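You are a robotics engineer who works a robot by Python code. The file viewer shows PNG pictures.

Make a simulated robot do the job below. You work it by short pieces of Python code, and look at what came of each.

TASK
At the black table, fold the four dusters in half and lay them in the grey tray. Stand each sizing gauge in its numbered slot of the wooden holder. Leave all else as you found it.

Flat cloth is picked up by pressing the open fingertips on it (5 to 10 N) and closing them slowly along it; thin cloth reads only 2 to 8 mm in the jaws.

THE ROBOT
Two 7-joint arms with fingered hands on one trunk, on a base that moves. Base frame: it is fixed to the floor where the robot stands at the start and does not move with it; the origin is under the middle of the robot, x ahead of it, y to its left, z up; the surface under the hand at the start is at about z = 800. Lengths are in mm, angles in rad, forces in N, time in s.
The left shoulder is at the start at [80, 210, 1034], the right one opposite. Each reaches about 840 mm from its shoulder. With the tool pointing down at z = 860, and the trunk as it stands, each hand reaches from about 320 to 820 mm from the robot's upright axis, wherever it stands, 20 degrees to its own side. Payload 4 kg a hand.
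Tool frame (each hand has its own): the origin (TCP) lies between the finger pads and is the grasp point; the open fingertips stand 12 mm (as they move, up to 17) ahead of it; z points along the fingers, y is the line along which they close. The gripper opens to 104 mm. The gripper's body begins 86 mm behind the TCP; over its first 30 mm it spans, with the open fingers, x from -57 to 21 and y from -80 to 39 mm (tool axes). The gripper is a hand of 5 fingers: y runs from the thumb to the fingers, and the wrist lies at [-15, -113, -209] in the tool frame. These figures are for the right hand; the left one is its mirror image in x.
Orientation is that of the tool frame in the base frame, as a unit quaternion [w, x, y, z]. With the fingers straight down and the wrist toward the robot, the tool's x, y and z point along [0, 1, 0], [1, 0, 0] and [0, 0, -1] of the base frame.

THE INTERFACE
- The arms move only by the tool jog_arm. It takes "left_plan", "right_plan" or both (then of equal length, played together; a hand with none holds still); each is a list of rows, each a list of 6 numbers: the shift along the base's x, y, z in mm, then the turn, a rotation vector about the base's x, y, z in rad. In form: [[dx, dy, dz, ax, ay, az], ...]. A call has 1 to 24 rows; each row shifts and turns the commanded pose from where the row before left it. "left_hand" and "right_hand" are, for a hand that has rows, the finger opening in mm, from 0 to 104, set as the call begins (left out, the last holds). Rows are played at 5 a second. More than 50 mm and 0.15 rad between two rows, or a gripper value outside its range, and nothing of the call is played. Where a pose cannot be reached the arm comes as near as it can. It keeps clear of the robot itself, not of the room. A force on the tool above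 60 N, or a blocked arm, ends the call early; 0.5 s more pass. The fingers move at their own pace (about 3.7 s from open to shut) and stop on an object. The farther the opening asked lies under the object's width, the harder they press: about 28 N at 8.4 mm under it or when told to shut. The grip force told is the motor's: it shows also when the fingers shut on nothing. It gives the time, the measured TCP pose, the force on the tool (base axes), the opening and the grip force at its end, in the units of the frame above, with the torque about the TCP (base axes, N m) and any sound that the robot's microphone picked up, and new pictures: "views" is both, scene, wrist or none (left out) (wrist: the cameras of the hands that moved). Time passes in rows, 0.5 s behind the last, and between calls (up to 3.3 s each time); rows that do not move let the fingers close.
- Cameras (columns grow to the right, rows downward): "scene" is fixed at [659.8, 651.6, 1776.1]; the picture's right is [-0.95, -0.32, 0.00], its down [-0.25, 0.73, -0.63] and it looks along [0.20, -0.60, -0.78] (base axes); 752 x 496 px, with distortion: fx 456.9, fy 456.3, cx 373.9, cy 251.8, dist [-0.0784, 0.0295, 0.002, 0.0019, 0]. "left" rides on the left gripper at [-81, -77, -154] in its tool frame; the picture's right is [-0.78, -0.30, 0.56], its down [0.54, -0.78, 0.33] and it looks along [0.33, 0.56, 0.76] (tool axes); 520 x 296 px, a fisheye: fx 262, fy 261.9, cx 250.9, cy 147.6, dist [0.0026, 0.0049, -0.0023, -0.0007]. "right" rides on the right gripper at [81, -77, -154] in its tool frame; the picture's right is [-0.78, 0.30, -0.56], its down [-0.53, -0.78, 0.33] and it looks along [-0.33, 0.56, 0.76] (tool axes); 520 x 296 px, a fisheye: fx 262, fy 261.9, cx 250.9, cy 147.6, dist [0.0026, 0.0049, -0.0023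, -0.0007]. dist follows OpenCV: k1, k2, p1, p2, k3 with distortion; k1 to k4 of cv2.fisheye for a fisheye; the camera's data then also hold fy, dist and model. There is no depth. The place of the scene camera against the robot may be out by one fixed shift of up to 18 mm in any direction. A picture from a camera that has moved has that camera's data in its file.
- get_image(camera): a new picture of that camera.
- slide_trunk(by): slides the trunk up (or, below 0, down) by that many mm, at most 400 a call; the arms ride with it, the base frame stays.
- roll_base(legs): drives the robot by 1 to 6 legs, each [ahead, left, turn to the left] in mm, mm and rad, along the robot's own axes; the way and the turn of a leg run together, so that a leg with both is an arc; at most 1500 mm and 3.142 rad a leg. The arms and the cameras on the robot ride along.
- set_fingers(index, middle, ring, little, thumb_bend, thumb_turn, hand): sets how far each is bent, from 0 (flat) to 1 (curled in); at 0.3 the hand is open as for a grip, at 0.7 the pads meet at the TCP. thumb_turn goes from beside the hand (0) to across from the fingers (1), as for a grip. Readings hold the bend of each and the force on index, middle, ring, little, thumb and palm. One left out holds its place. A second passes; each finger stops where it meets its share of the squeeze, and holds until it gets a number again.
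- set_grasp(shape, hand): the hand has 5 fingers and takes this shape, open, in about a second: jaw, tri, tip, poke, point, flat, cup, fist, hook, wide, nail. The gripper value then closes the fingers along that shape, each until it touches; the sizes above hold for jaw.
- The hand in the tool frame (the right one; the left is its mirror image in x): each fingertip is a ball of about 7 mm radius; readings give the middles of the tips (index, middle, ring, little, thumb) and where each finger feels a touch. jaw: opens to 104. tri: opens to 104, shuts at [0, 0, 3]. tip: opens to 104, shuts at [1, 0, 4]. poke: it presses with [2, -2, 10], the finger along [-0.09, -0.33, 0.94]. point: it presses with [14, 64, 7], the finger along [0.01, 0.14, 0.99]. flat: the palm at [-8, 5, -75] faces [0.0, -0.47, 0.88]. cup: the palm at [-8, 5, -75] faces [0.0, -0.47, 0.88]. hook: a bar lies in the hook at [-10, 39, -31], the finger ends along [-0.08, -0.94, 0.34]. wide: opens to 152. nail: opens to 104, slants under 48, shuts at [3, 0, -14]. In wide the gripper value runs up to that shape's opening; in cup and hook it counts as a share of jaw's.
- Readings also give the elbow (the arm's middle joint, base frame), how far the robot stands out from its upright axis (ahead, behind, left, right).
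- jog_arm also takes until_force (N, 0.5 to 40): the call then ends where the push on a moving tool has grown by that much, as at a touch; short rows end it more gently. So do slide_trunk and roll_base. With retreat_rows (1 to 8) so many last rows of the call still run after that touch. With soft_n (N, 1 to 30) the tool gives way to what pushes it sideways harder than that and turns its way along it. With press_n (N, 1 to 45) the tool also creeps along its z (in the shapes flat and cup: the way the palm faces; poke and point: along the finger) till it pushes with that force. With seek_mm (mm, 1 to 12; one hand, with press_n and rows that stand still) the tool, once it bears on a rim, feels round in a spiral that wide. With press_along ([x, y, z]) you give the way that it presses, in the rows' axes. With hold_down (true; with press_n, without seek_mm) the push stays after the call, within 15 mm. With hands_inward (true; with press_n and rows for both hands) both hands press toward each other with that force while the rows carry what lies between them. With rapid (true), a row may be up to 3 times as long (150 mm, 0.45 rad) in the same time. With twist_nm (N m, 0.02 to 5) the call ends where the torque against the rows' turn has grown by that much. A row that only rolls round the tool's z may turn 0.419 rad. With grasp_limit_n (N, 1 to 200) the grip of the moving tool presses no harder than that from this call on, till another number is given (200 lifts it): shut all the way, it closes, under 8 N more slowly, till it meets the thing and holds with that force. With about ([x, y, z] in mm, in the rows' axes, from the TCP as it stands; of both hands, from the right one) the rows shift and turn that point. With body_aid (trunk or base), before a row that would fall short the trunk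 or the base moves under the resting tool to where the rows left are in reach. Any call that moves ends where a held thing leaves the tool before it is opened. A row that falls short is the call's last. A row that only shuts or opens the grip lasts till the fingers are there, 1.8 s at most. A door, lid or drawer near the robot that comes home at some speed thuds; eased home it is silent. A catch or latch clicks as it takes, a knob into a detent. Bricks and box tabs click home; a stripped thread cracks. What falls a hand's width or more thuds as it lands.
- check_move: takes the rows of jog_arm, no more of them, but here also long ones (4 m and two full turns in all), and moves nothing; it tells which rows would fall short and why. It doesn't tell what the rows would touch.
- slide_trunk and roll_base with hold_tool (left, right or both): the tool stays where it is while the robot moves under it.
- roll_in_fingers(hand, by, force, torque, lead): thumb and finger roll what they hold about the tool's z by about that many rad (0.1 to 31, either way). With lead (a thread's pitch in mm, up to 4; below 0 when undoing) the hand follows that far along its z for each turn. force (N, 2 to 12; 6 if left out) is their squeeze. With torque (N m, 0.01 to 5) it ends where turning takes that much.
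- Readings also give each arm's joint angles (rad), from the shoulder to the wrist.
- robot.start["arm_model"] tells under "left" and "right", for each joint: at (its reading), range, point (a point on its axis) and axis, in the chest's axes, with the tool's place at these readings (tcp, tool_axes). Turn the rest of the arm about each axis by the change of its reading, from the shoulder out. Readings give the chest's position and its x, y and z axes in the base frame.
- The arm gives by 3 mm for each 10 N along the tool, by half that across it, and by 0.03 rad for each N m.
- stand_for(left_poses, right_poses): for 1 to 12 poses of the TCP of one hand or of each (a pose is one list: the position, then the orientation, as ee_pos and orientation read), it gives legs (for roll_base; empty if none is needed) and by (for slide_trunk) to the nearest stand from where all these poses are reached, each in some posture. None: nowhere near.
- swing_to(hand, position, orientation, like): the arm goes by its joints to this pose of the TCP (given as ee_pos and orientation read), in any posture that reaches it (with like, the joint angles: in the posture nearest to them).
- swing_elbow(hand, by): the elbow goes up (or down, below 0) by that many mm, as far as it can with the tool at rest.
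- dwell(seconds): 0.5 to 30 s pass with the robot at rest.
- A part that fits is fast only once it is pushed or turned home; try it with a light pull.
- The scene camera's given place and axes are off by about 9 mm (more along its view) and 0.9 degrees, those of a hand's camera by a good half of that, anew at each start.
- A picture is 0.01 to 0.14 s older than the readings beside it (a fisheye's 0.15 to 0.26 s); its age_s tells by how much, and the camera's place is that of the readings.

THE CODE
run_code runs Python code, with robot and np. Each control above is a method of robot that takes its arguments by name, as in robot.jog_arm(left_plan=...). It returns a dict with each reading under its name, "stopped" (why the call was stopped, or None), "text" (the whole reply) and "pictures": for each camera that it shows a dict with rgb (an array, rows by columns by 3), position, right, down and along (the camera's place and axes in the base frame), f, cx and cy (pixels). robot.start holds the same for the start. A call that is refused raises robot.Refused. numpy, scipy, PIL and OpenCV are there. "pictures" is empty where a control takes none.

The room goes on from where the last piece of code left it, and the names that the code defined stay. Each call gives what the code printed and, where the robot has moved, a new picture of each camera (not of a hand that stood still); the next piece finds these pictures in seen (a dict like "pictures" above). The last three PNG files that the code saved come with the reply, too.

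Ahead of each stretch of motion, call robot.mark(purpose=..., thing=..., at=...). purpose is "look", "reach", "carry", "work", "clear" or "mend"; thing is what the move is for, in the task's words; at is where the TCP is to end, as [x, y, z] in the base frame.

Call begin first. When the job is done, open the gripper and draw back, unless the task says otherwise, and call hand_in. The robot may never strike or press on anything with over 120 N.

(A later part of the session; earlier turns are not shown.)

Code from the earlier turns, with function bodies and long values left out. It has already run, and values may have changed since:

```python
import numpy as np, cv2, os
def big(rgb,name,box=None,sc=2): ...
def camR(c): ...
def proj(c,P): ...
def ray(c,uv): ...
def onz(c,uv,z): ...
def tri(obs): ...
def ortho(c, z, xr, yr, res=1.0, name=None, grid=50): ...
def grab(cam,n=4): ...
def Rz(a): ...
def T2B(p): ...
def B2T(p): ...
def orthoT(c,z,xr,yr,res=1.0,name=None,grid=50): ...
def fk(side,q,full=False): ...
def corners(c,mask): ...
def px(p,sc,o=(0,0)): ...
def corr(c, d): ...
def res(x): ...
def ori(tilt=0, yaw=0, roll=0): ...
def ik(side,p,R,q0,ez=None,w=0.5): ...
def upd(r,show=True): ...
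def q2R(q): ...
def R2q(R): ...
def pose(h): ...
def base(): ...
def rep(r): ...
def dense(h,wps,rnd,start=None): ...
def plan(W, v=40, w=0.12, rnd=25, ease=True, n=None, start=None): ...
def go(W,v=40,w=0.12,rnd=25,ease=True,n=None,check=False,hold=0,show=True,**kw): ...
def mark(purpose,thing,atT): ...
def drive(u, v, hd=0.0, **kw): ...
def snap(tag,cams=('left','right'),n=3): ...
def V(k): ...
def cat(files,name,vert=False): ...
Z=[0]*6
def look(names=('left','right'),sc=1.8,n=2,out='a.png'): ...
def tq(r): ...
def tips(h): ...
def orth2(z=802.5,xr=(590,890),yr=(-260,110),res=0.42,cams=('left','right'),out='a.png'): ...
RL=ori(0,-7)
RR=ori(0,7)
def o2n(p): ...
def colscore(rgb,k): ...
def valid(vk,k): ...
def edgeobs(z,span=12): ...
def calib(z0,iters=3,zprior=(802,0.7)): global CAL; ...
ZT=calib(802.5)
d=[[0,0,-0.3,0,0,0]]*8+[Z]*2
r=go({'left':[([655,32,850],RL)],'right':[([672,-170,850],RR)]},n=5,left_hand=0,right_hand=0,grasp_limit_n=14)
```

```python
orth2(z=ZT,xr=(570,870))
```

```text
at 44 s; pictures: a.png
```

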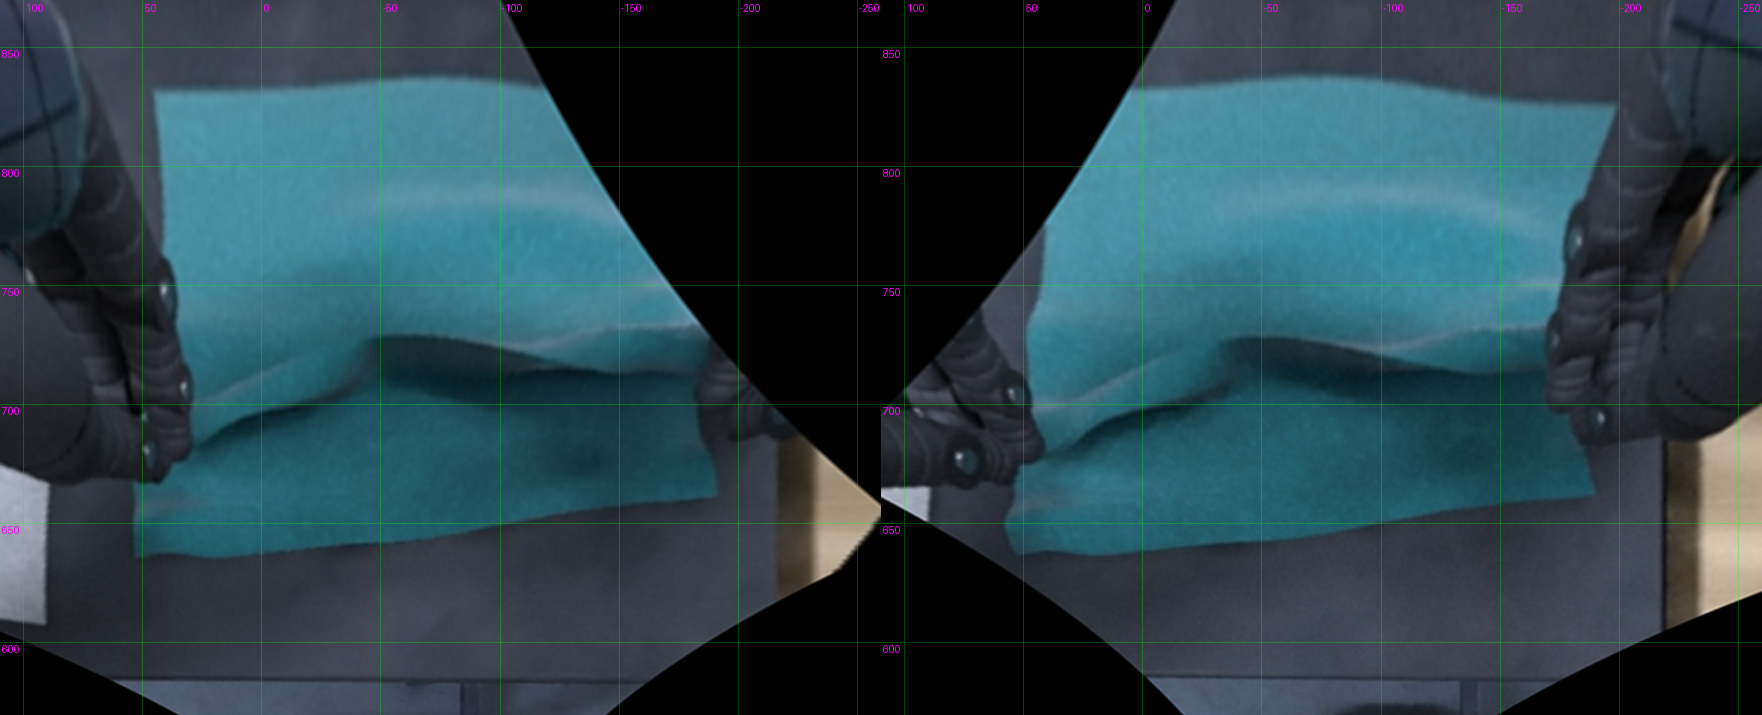

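```python
mark('mend','teal duster',[590,30,812])
r=go({'left':[([651,30,815],RL)],'right':[([673,-168,815],RR)]},n=4,hold=3,press_n=7)
r=go({'left':[([590,31,pose('left')[0][2]],RL)],'right':[([589,-171,pose('right')[0][2]],RR)]},n=10,press_n=7)
orth2(z=ZT,xr=(550,870))
```

```text
t 46.0 stopped: None base [ 2.24388e+02 -2.67690e+01  2.00000e-03]
  left [651.8  29.5 813.8] rot [ 0.  -0.2 -6.9] F [1.2 1.1 4.3] gap 0.0 grip 13.9 ff [0.0, 0.0, 0.1, 0.0, 0.0, 0.0] q [ 0.72  0.76 -1.66  1.99  0.21 -1.49  1.04] elb [448. 332. 937.]
  right [ 672.4 -168.6  815.1] rot [-0.2 -0.   7.1] F [-0.7 -1.1  3.2] gap 0.0 grip 14.1 ff [0.0, 0.0, 0.0, 0.0, 0.0, 0.0] q [ 1.03  0.89 -1.74  2.01  0.39 -1.3   0.89] elb [ 410. -451.  967.]
t 48.5 stopped: None base [ 2.24354e+02 -2.66750e+01  2.00000e-03]
  left [590.8  32.4 813.5] rot [ 0.1 -0.5 -6.8] F [3.6 1.1 6.5] gap 0.0 grip 14.1 ff [0.1, 0.0, 0.0, 0.1, 0.1, 0.0] q [ 0.85  0.69 -1.88  2.16  0.07 -1.58  1.12] elb [420. 340. 926.]
  right [ 590.6 -169.7  811.5] rot [ 0.3 -0.4  6.9] F [2.6 0.2 6.1] gap 0.0 grip 3.0 ff [0.0, 0.0, 0.0, 0.0, 0.0, 0.0] q [ 1.3   0.85 -2.07  2.26  0.19 -1.34  0.99] elb [ 352. -467.  963.]
at 49 s; pictures: scene, right, left, a.png
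```

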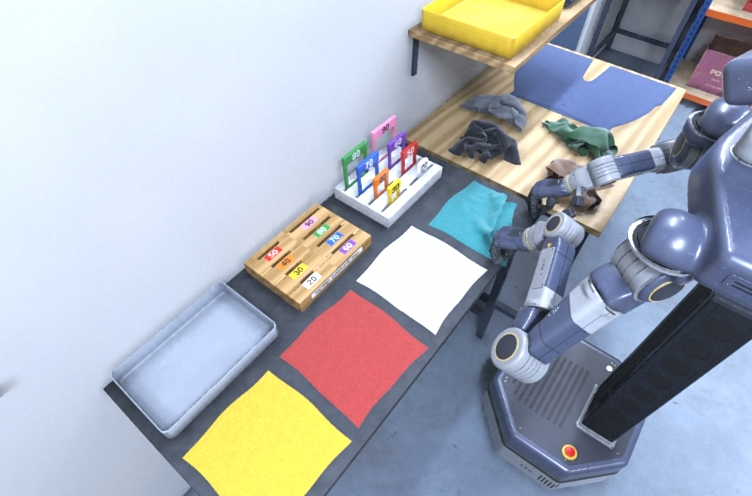

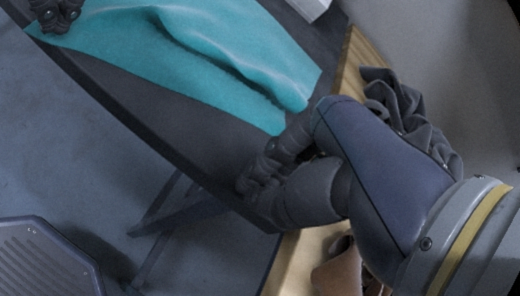

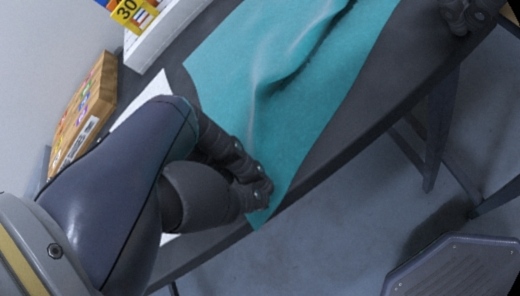

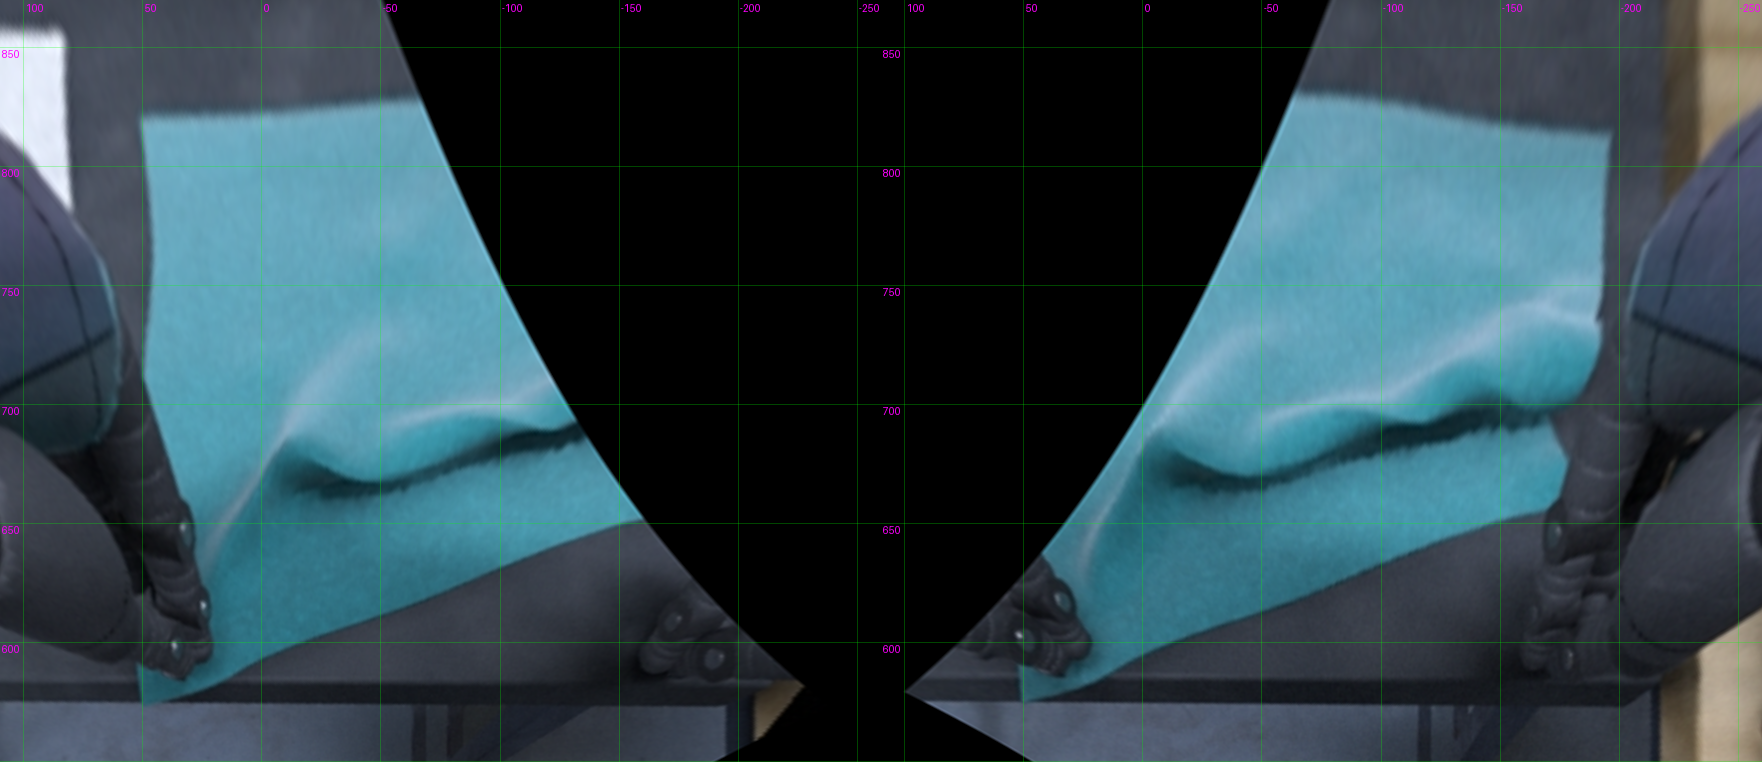

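```python
mark('mend','teal duster',[588,-175,812])
r=go({'right':[([594,-169,826],RR),([666,-158,826],RR),([666,-158,812],RR)]},v=22,rnd=8)
r=upd(robot.jog_arm(right_plan=[Z]*3,press_n=8))
print(r['right_fingertips'])
```

```text
t 51.0 stopped: None base [ 2.24388e+02 -2.67690e+01  2.00000e-03]
  left [590.6  32.3 813.4] rot [ 0.1 -0.3 -6.8] F [3.1 1.8 7.3] gap 0.0 grip 13.9 ff [0.0, 0.0, 0.0, 0.1, 0.0, 0.1] q [ 0.85  0.69 -1.88  2.16  0.07 -1.58  1.12] elb [420. 340. 926.]
  right [ 666.9 -159.3  812.1] rot [ 0.  -0.2  6.9] F [ 2.7 -3.2  5.5] gap 0.0 grip 14.0 ff [0.0, 0.0, 0.0, 0.0, 0.1, 0.0] q [ 1.02  0.82 -1.74  2.02  0.33 -1.33  0.88] elb [ 405. -439.  952.]
t 51.7 stopped: None base [ 2.24354e+02 -2.66750e+01  2.00000e-03]
  left [590.4  32.4 813.4] rot [-0.  -0.3 -6.8] F [3.4 1.1 6.7] gap 0.0 grip 14.0 ff [0.0, 0.0, 0.1, 0.0, 0.0, 0.1] q [ 0.85  0.69 -1.88  2.16  0.07 -1.58  1.12] elb [420. 340. 926.]
  right [ 666.6 -158.4  812.1] rot [ 0.1 -0.3  7. ] F [ 2.2 -1.4  8.1] gap 0.0 grip 14.0 ff [0.1, 0.0, 0.1, 0.0, 0.0, 0.0] q [ 1.03  0.82 -1.74  2.02  0.33 -1.33  0.88] elb [ 405. -439.  952.]
[[5.9, 1.6, 3.8], [-11.2, 6.1, 3.3], [-27.3, -0.4, 0.7], [-42.1, 1.2, -12.4], [-3.4, 2.3, 0.7]]
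at 52 s; pictures: scene, right
```

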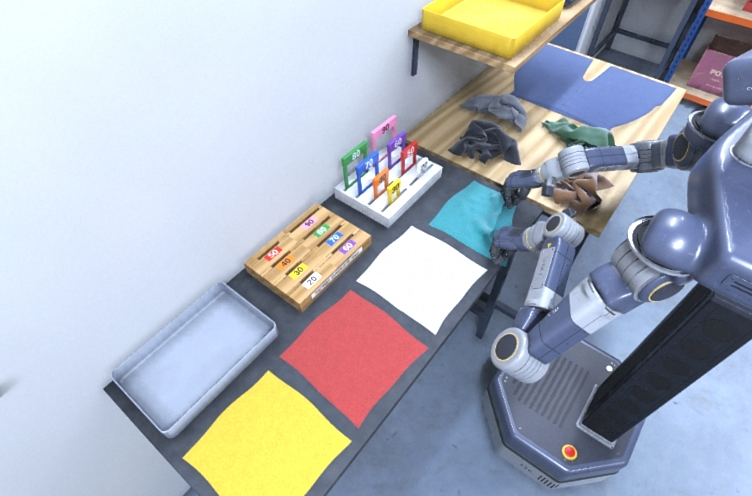

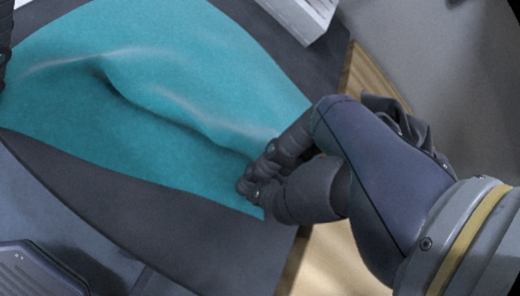

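```python
r=go({'right':[([586,-171,pose('right')[0][2]],RR)]},n=10,press_n=8)
mark('reach','teal duster',[700,24,840])
r=go({'left':[([592,32,838],RL),([698,24,845],RL)],'right':[([588,-171,838],RR),([693,-172,845],RR)]},v=15,rnd=12,left_hand=76,right_hand=76,hold=1)
orth2(z=ZT,xr=(550,870))
```

```text
t 56.2 stopped: None base [ 2.24354e+02 -2.66750e+01  2.00000e-03]
  left [590.5  32.3 813.4] rot [-0.  -0.3 -6.8] F [3.  1.  6.7] gap 0.0 grip 14.6 ff [0.0, 0.1, 0.0, 0.0, 0.0, 0.1] q [ 0.85  0.69 -1.88  2.16  0.07 -1.58  1.12] elb [420. 340. 926.]
  right [ 587.6 -171.2  812.6] rot [-0.3 -0.1  7.2] F [5.5 0.2 9.8] gap 0.0 grip 13.9 ff [0.1, 0.0, 0.0, 0.0, 0.0, 0.0] q [ 1.32  0.82 -2.07  2.27  0.18 -1.36  0.96] elb [ 346. -463.  957.]
t 58.8 stopped: None base [ 2.24354e+02 -2.66750e+01  2.00000e-03]
  left [695.8  23.4 842.4] rot [ 0.1  0.3 -7.3] F [-3.8  1.8  1.1] gap 78.6 grip 0.0 ff [0.1, 0.0, 0.0, 0.0, 0.0, 0.1] q [ 0.57  0.83 -1.43  1.88  0.34 -1.51  0.95] elb [481. 316. 951.]
  right [ 690.6 -172.6  841.7] rot [-0.3  0.8  6.9] F [ 1.7 -1.5  0.7] gap 76.2 grip 0.1 ff [0.1, 0.0, 0.0, 0.0, 0.0, 0.1] q [ 0.96  0.89 -1.57  1.99  0.48 -1.39  0.8 ] elb [ 423. -441.  965.]
at 59 s; pictures: scene, right, left, a.png
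```

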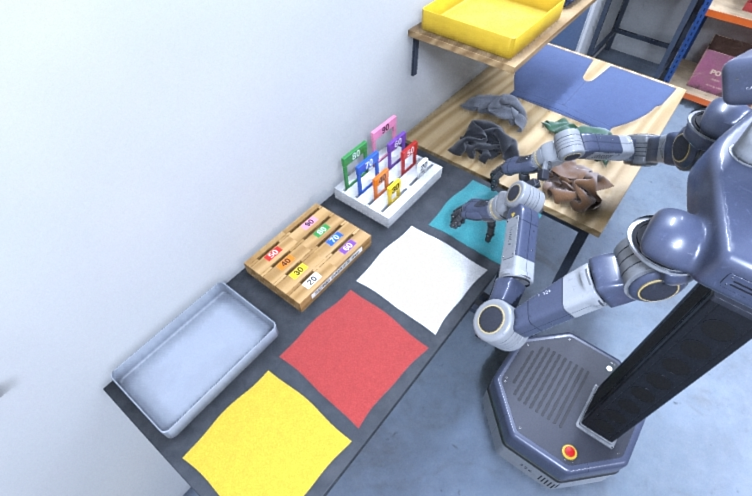

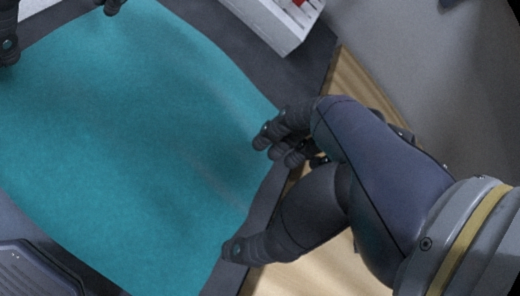

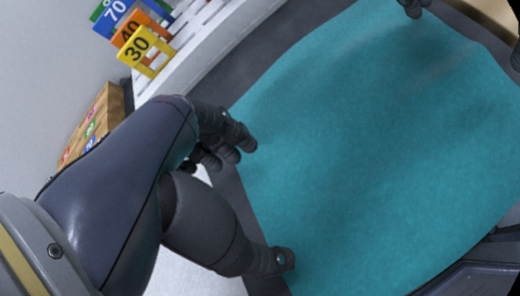

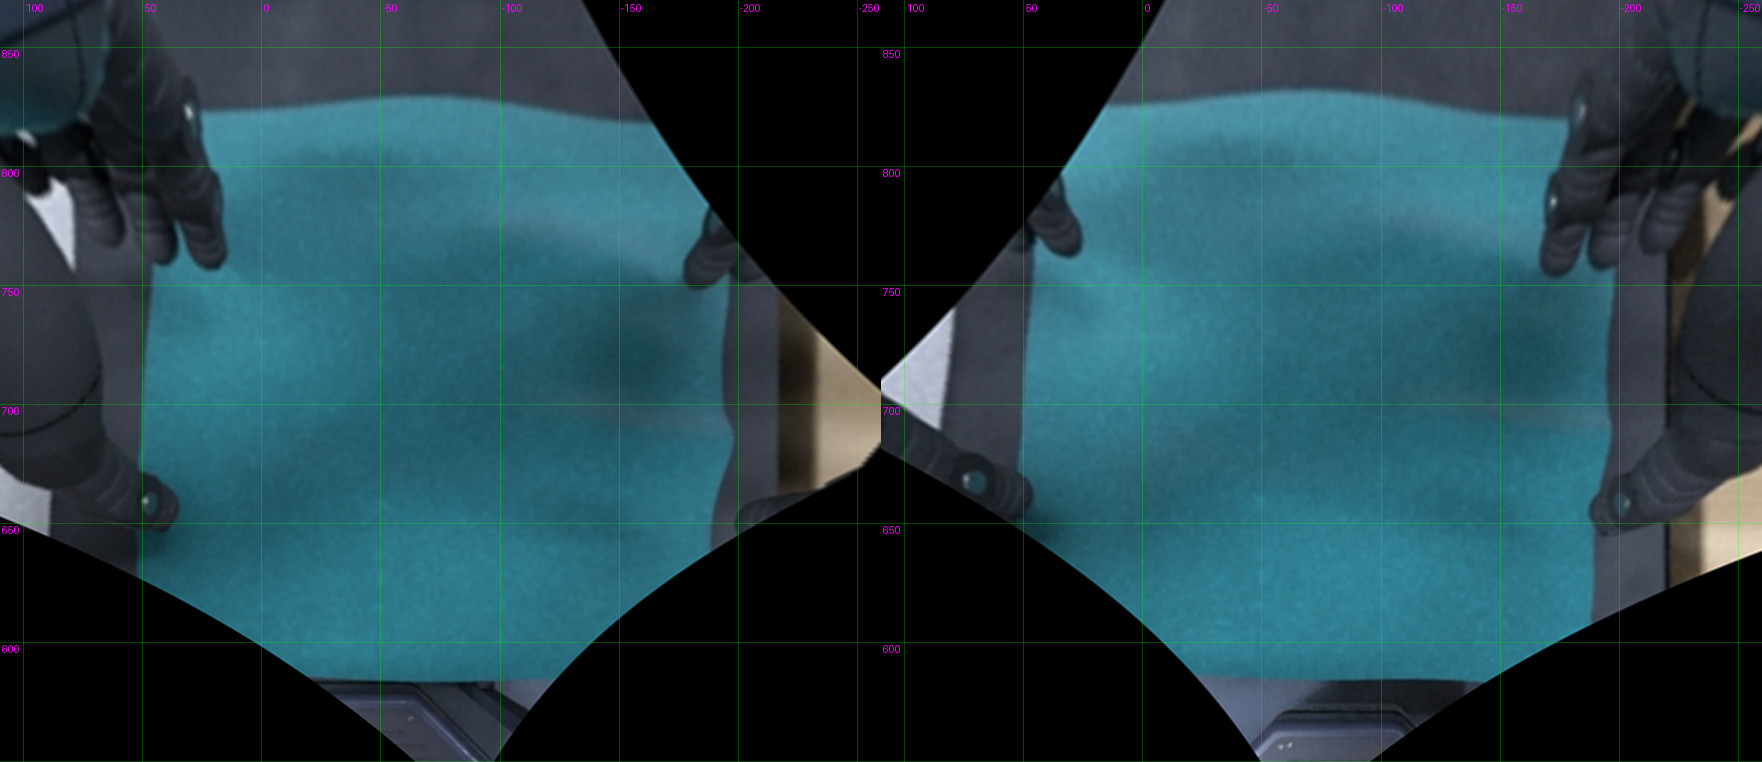

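```python
mark('reach','teal duster',[700,26,812])
r=go({'left':[([700,26,812],RL)],'right':[([699,-169,812],RR)]},n=5)
r=upd(robot.jog_arm(left_plan=[Z]*4,right_plan=[Z]*4,press_n=11)); print(tq(r))
mark('work','teal duster',[700,26,811])
d=[[0,0,-0.15,0,0,0]]*20+[Z]*2
r=upd(robot.jog_arm(left_plan=d,right_plan=d,press_n=11,left_hand=0,right_hand=0,grasp_limit_n=7.5))
print(r['left_fingertips'],r['right_fingertips'])
look()
```

```text
t 60.3 stopped: None base [ 2.24354e+02 -2.66750e+01  2.00000e-03]
  left [700.1  26.1 812.8] rot [-0.2 -0.1 -6.8] F [-2.8  0.6  4.5] gap 76.2 grip 8.9 ff [0.0, 0.0, 0.0, 0.0, 0.0, 0.1] q [ 0.62  0.77 -1.49  1.83  0.27 -1.42  0.94] elb [465. 317. 938.]
  right [ 698.7 -168.6  812.2] rot [ 0.4 -0.   6.9] F [-0.2 -1.7  3.2] gap 75.9 grip 0.0 ff [0.1, 0.0, 0.1, 0.1, 0.0, 0.0] q [ 0.98  0.83 -1.63  1.92  0.4  -1.29  0.79] elb [ 414. -435.  952.]
t 61.6 stopped: None base [ 2.24354e+02 -2.66750e+01  2.00000e-03]
  left [700.8  25.9 811.9] rot [-0.2 -0.5 -6.8] F [-1.1  0.7  9.7] gap 62.1 grip 0.8 ff [0.0, 0.1, 0.0, 0.1, 0.0, 0.0] q [ 0.62  0.77 -1.5   1.82  0.26 -1.41  0.94] elb [464. 317. 937.]
  right [ 698.7 -168.6  811.8] rot [ 0.4 -0.4  7.1] F [ 0.7 -2.4 10.4] gap 75.3 grip 0.2 ff [0.0, 0.0, 0.1, 0.0, 0.0, 0.0] q [ 0.98  0.82 -1.63  1.92  0.39 -1.28  0.79] elb [ 412. -434.  952.]
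[array([-0.15, -0.34,  0.02]), array([0.17, 0.12, 0.26])]
t 68.3 stopped: None base [ 2.24354e+02 -2.66750e+01  2.00000e-03]
  left [704.   25.3 812.4] rot [-0.2 -1.3 -7.1] F [ 5.8 -2.2 11.4] gap 22.2 grip 7.6 ff [0.1, 0.0, 0.1, 0.0, 0.0, 0.0] q [ 0.62  0.76 -1.5   1.82  0.25 -1.4   0.94] elb [463. 316. 937.]
  right [ 699.4 -167.6  811.4] rot [ 0.6 -0.3  7.2] F [ 1.9 -0.3 11.6] gap 11.4 grip 7.5 ff [0.0, 0.0, 0.1, 0.1, 0.0, 0.0] q [ 0.98  0.82 -1.63  1.92  0.39 -1.28  0.78] elb [ 412. -433.  951.]
[[-6.5, 13.4, 1.7], [12.6, 22.9, 4.1], [26.9, 11.7, 0.9], [41.8, 13.5, -12.5], [-1.6, -8.0, -0.8]] [[6.4, 1.3, 4.7], [-10.5, 18.3, 3.0], [-27.8, 5.2, 0.5], [-41.3, 7.2, -11.7], [-0.2, -12.3, 1.5]]
at 69 s; pictures: scene, right, left, a.png
```

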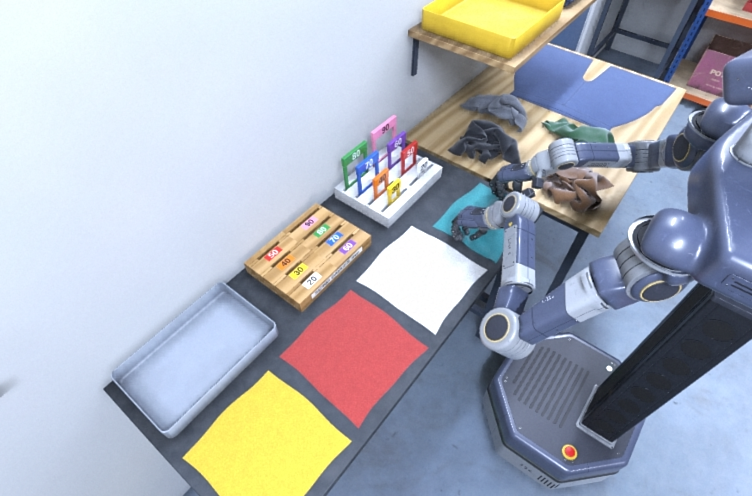

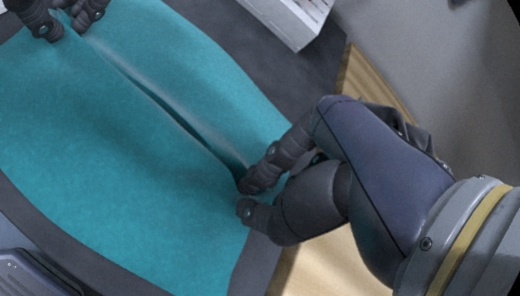

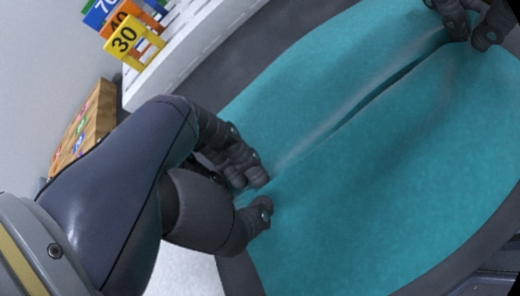

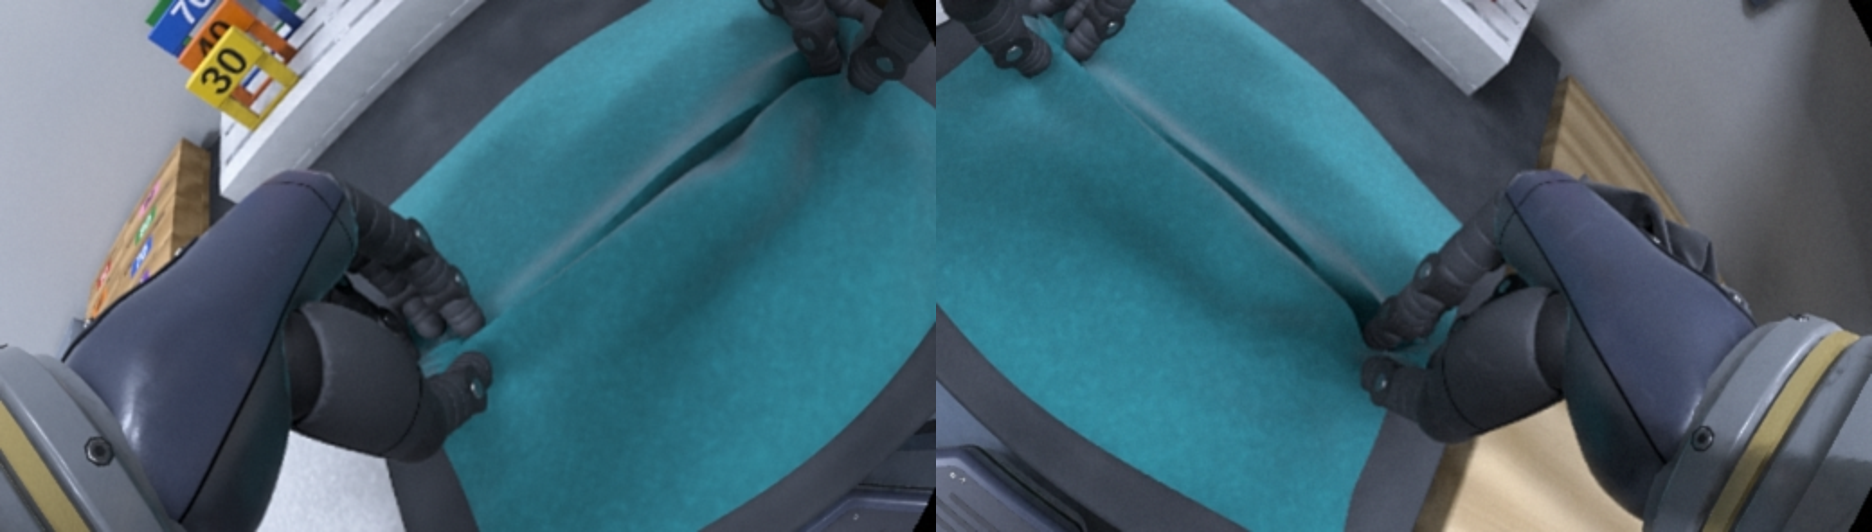

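```python
orth2(z=ZT,xr=(570,840))
big(grab('left',3)['rgb'],'_1.png',(200,130,330,270),6); big(grab('right',3)['rgb'],'_2.png',(190,130,320,270),6); cat(['_1.png','_2.png'],'b.png')
```

```text
at 69 s; pictures: a.png, b.png
```

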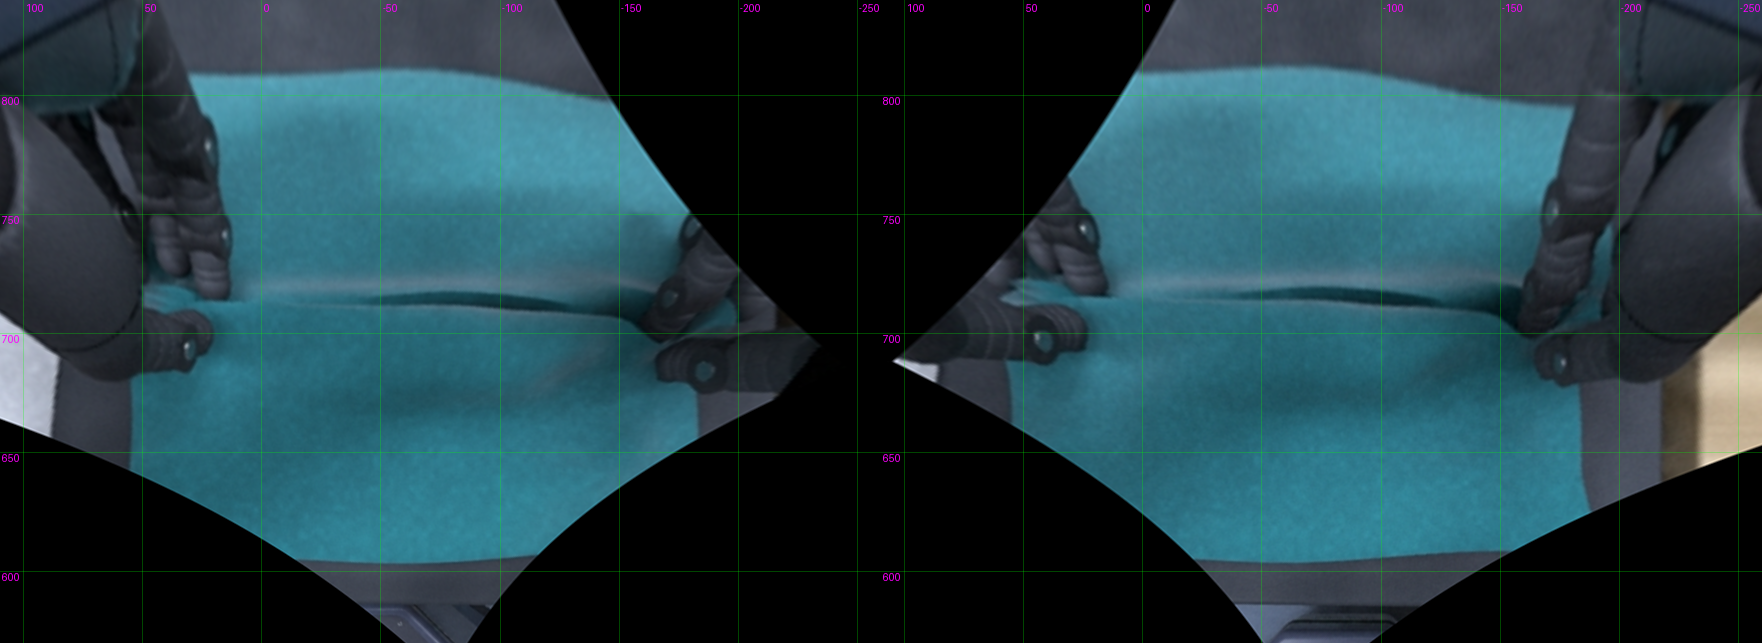

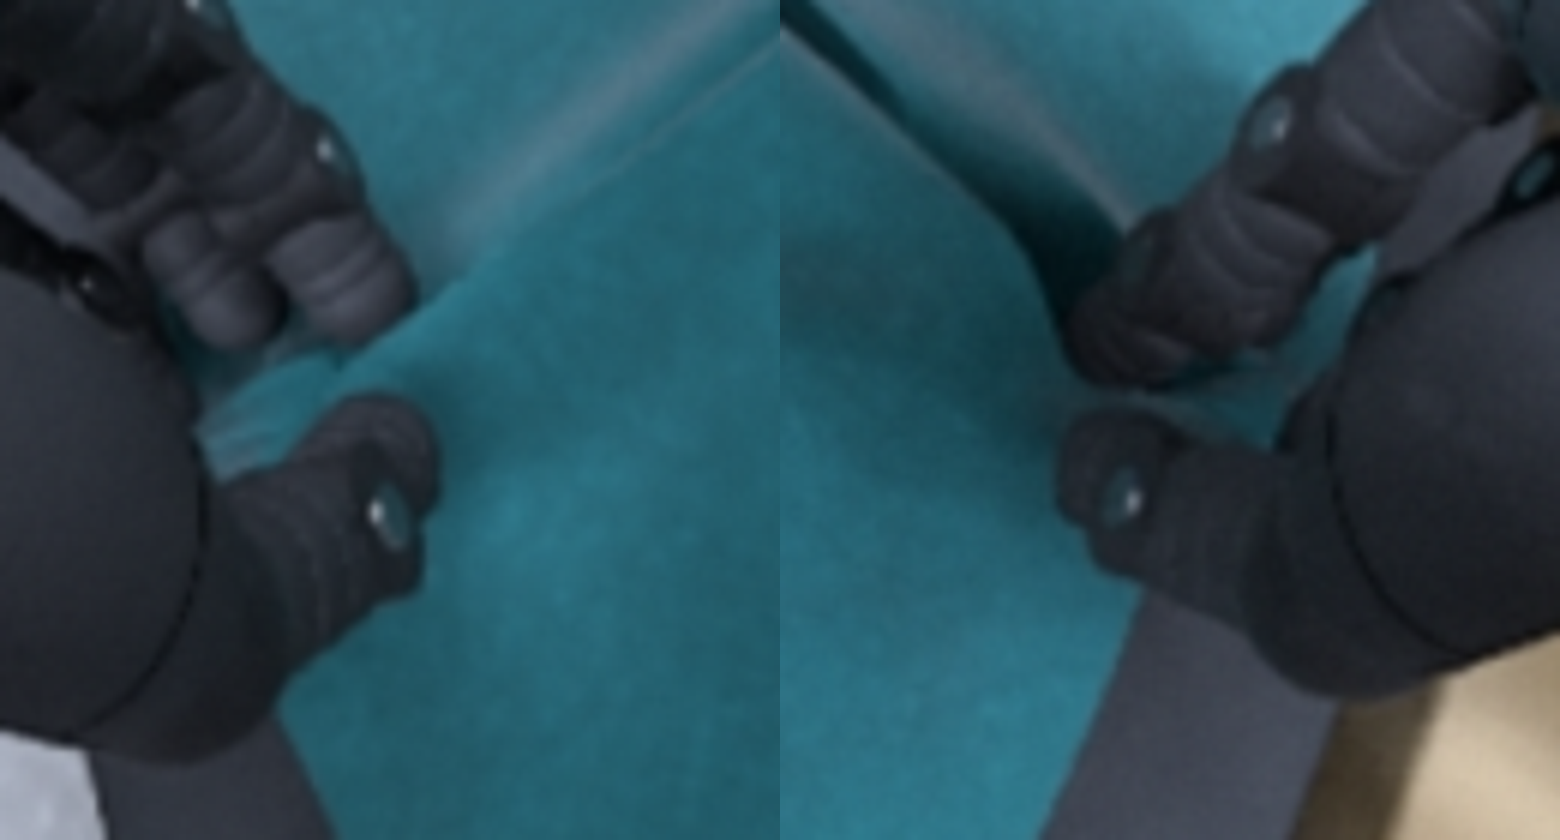

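```python
d=[Z]*4
r=upd(robot.jog_arm(left_plan=d,right_plan=d,press_n=9,left_hand=0,right_hand=0,grasp_limit_n=18))
print(r['left_fingertips'],r['right_fingertips'])
def zoomtips(out='b.png'):
    big(grab('left',3)['rgb'],'_1.png',(180,120,350,280),4.5); big(grab('right',3)['rgb'],'_2.png',(160,120,330,280),4.5); cat(['_1.png','_2.png'],out)
zoomtips()
```

```text
t 69.8 stopped: None base [ 2.2426e+02 -2.6709e+01  2.0000e-03]
  left [702.   25.3 811.3] rot [-0.2 -0.5 -6.9] F [ 3.  -0.4  8.4] gap 13.5 grip 17.7 ff [0.0, 0.0, 0.0, 0.0, 0.0, 0.1] q [ 0.62  0.76 -1.49  1.82  0.26 -1.41  0.94] elb [463. 316. 937.]
  right [ 698.1 -168.3  811.5] rot [ 0.7 -0.   7.1] F [-2.8 -1.4 12. ] gap 3.0 grip 17.9 ff [0.0, 0.0, 0.0, 0.0, 0.1, 0.0] q [ 0.98  0.82 -1.63  1.92  0.4  -1.28  0.78] elb [ 412. -434.  951.]
[[-6.3, 10.8, 3.4], [11.1, 12.8, 3.7], [26.5, 7.4, 0.7], [42.2, 11.2, -12.2], [-0.7, -2.2, -1.3]] [[7.2, 1.6, 3.9], [-10.8, 9.7, 1.7], [-28.2, 1.2, 1.8], [-43.2, 3.2, -12.6], [0.6, -10.3, 2.0]]
at 70 s; pictures: scene, right, left, b.png
```

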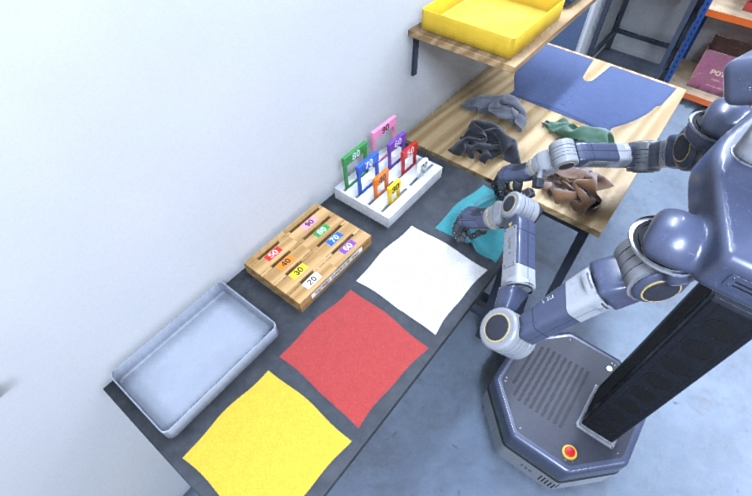

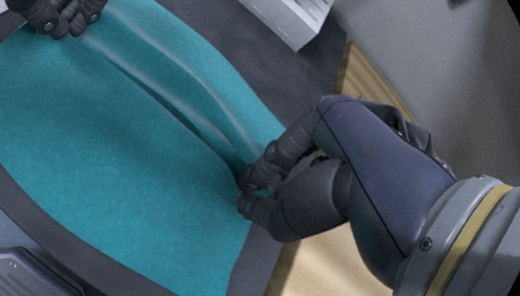

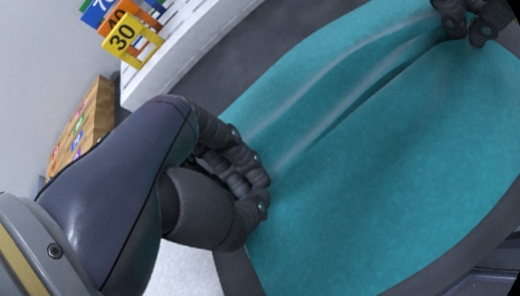

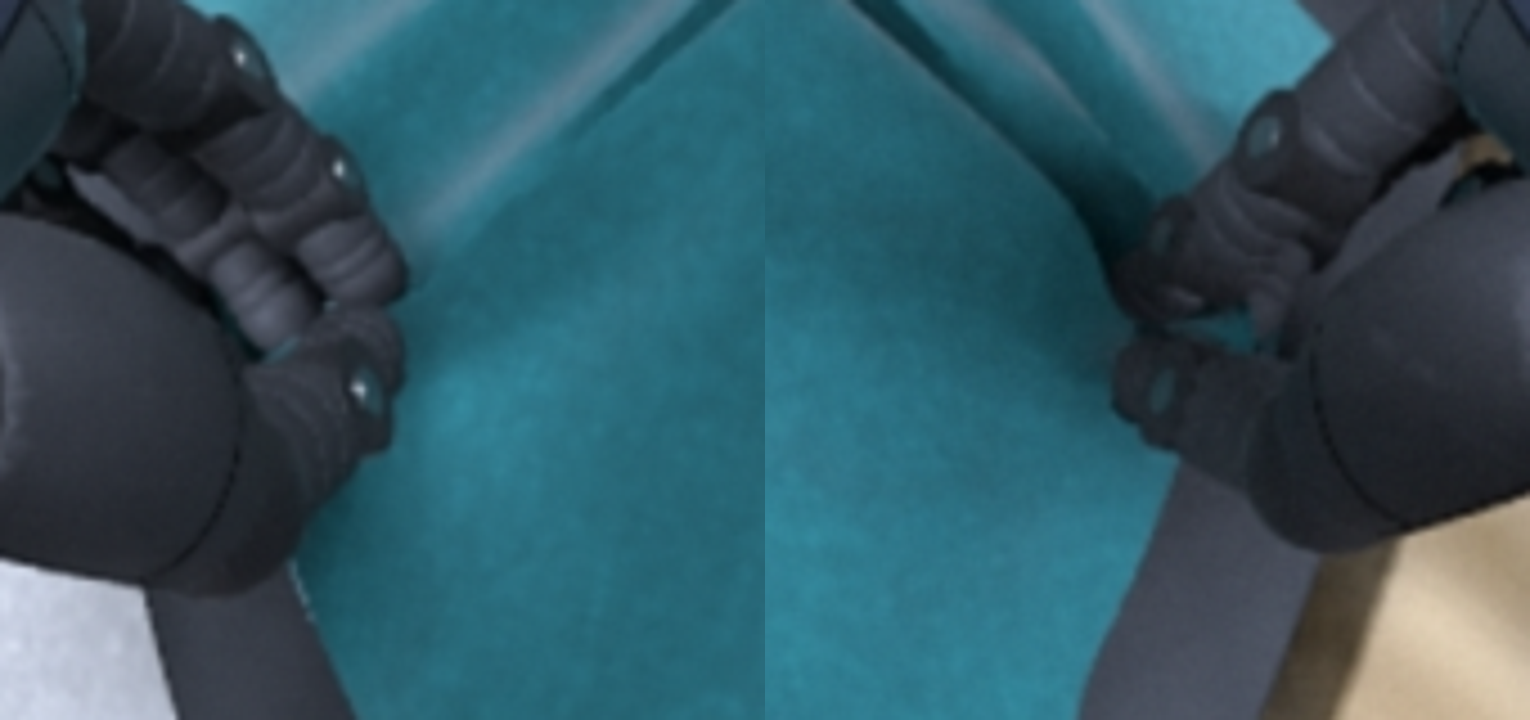

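```python
mark('work','teal duster',[700,26,850])
d=[[0,0,z,0,0,0] for z in(2,3,4,6,8,8,6)]
r=upd(robot.jog_arm(left_plan=d,right_plan=d))
print(r['left_fingertips'],r['right_fingertips'])
look()
```

```text
t 71.9 stopped: None base [ 2.24354e+02 -2.66750e+01  2.00000e-03]
  left [700.2  26.1 843.5] rot [-0.3  0.  -6.8] F [-0.8  1.3 -1.9] gap 4.8 grip 18.4 ff [0.0, 0.1, 0.0, 0.0, 0.0, 0.2] q [ 0.57  0.82 -1.41  1.87  0.33 -1.51  0.93] elb [477. 314. 947.]
  right [ 698.7 -168.7  845.1] rot [ 0.4 -0.   7.1] F [-0.6 -1.1 -0.1] gap 0.9 grip 17.8 ff [0.1, 0.0, 0.0, 0.0, 0.0, 0.1] q [ 0.94  0.87 -1.53  1.97  0.47 -1.38  0.78] elb [ 427. -435.  961.]
[[-7.3, 11.1, 3.9], [10.9, 6.5, 2.9], [27.0, 4.3, 0.3], [43.7, 7.1, -11.9], [-1.7, -2.6, -0.2]] [[6.6, 2.3, 4.1], [-10.9, 9.0, 1.6], [-27.7, -0.1, 1.1], [-42.5, 1.7, -11.2], [-0.7, -7.9, 1.0]]
at 72 s; pictures: scene, right, left, a.png
```

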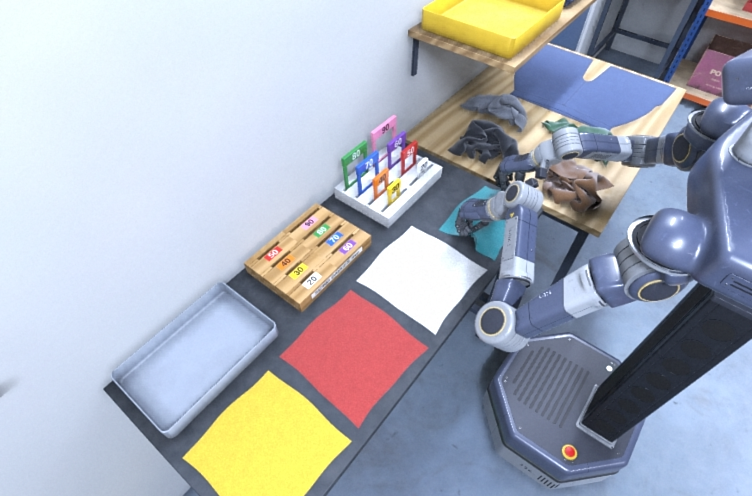

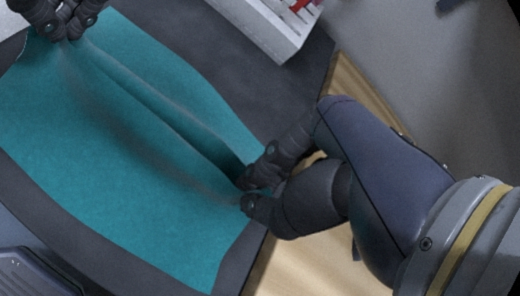

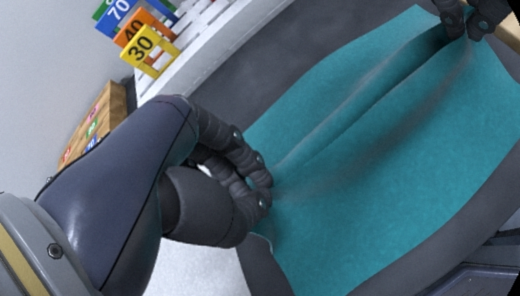

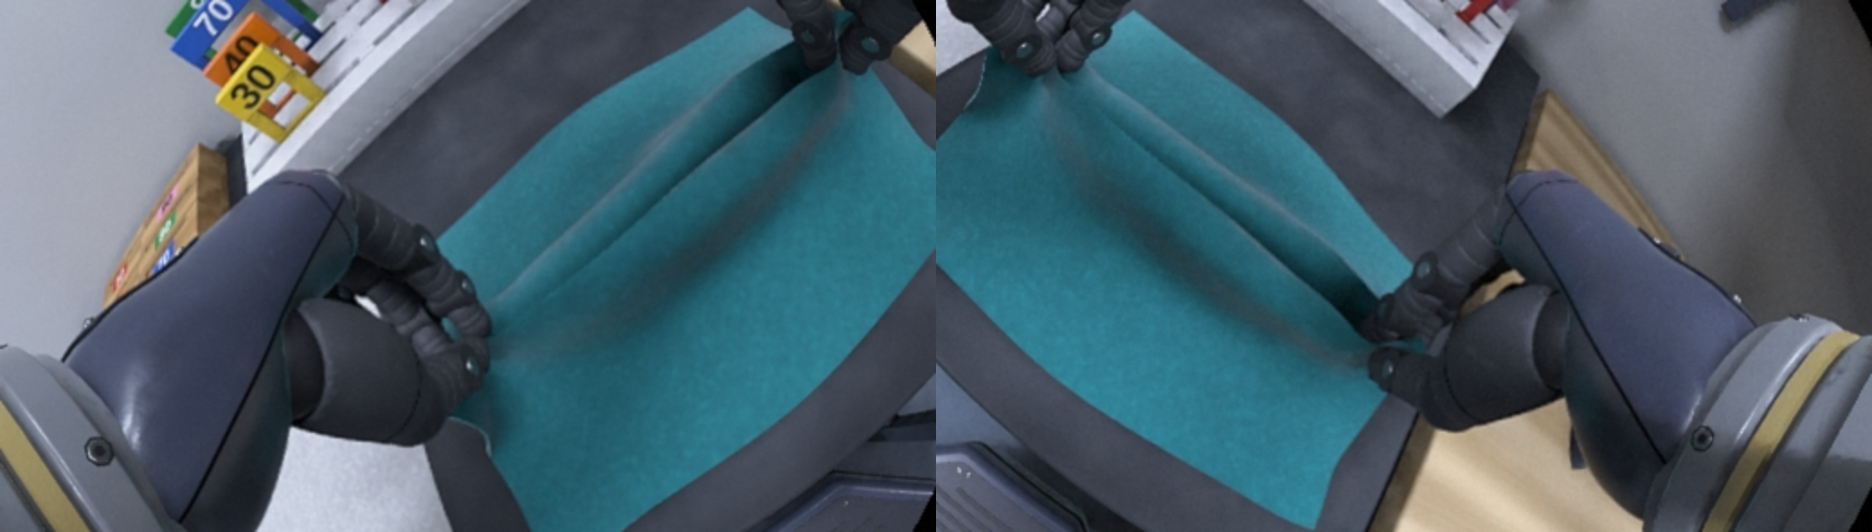

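```python
mark('work','teal duster',[705,26,955])
r=go({'left':[([705,26,955],RL)],'right':[([705,-169,955],RR)]},v=16)
look()
big(grab('scene',3)['rgb'],'b.png',(400,130,580,290),6)
```

```text
t 74.2 stopped: None base [ 2.24354e+02 -2.66750e+01  2.00000e-03]
  left [705.2  25.9 954.7] rot [ 0.1 -0.1 -7.1] F [ 0.5  1.6 -0.5] gap 4.8 grip 18.2 ff [0.1, 0.0, 0.0, 0.0, 0.1, 0.0] q [ 0.42  1.07 -1.13  1.92  0.58 -1.77  0.93] elb [ 536.  303. 1003.]
  right [ 705.  -168.4  954.5] rot [ 0.1 -0.2  7.1] F [-0.  -0.8  0.4] gap 0.9 grip 17.9 ff [0.0, 0.0, 0.0, 0.0, 0.1, 0.1] q [ 0.77  1.12 -1.21  2.01  0.75 -1.64  0.81] elb [ 486. -438. 1018.]
at 75 s; pictures: scene, right, left, a.png, b.png
```

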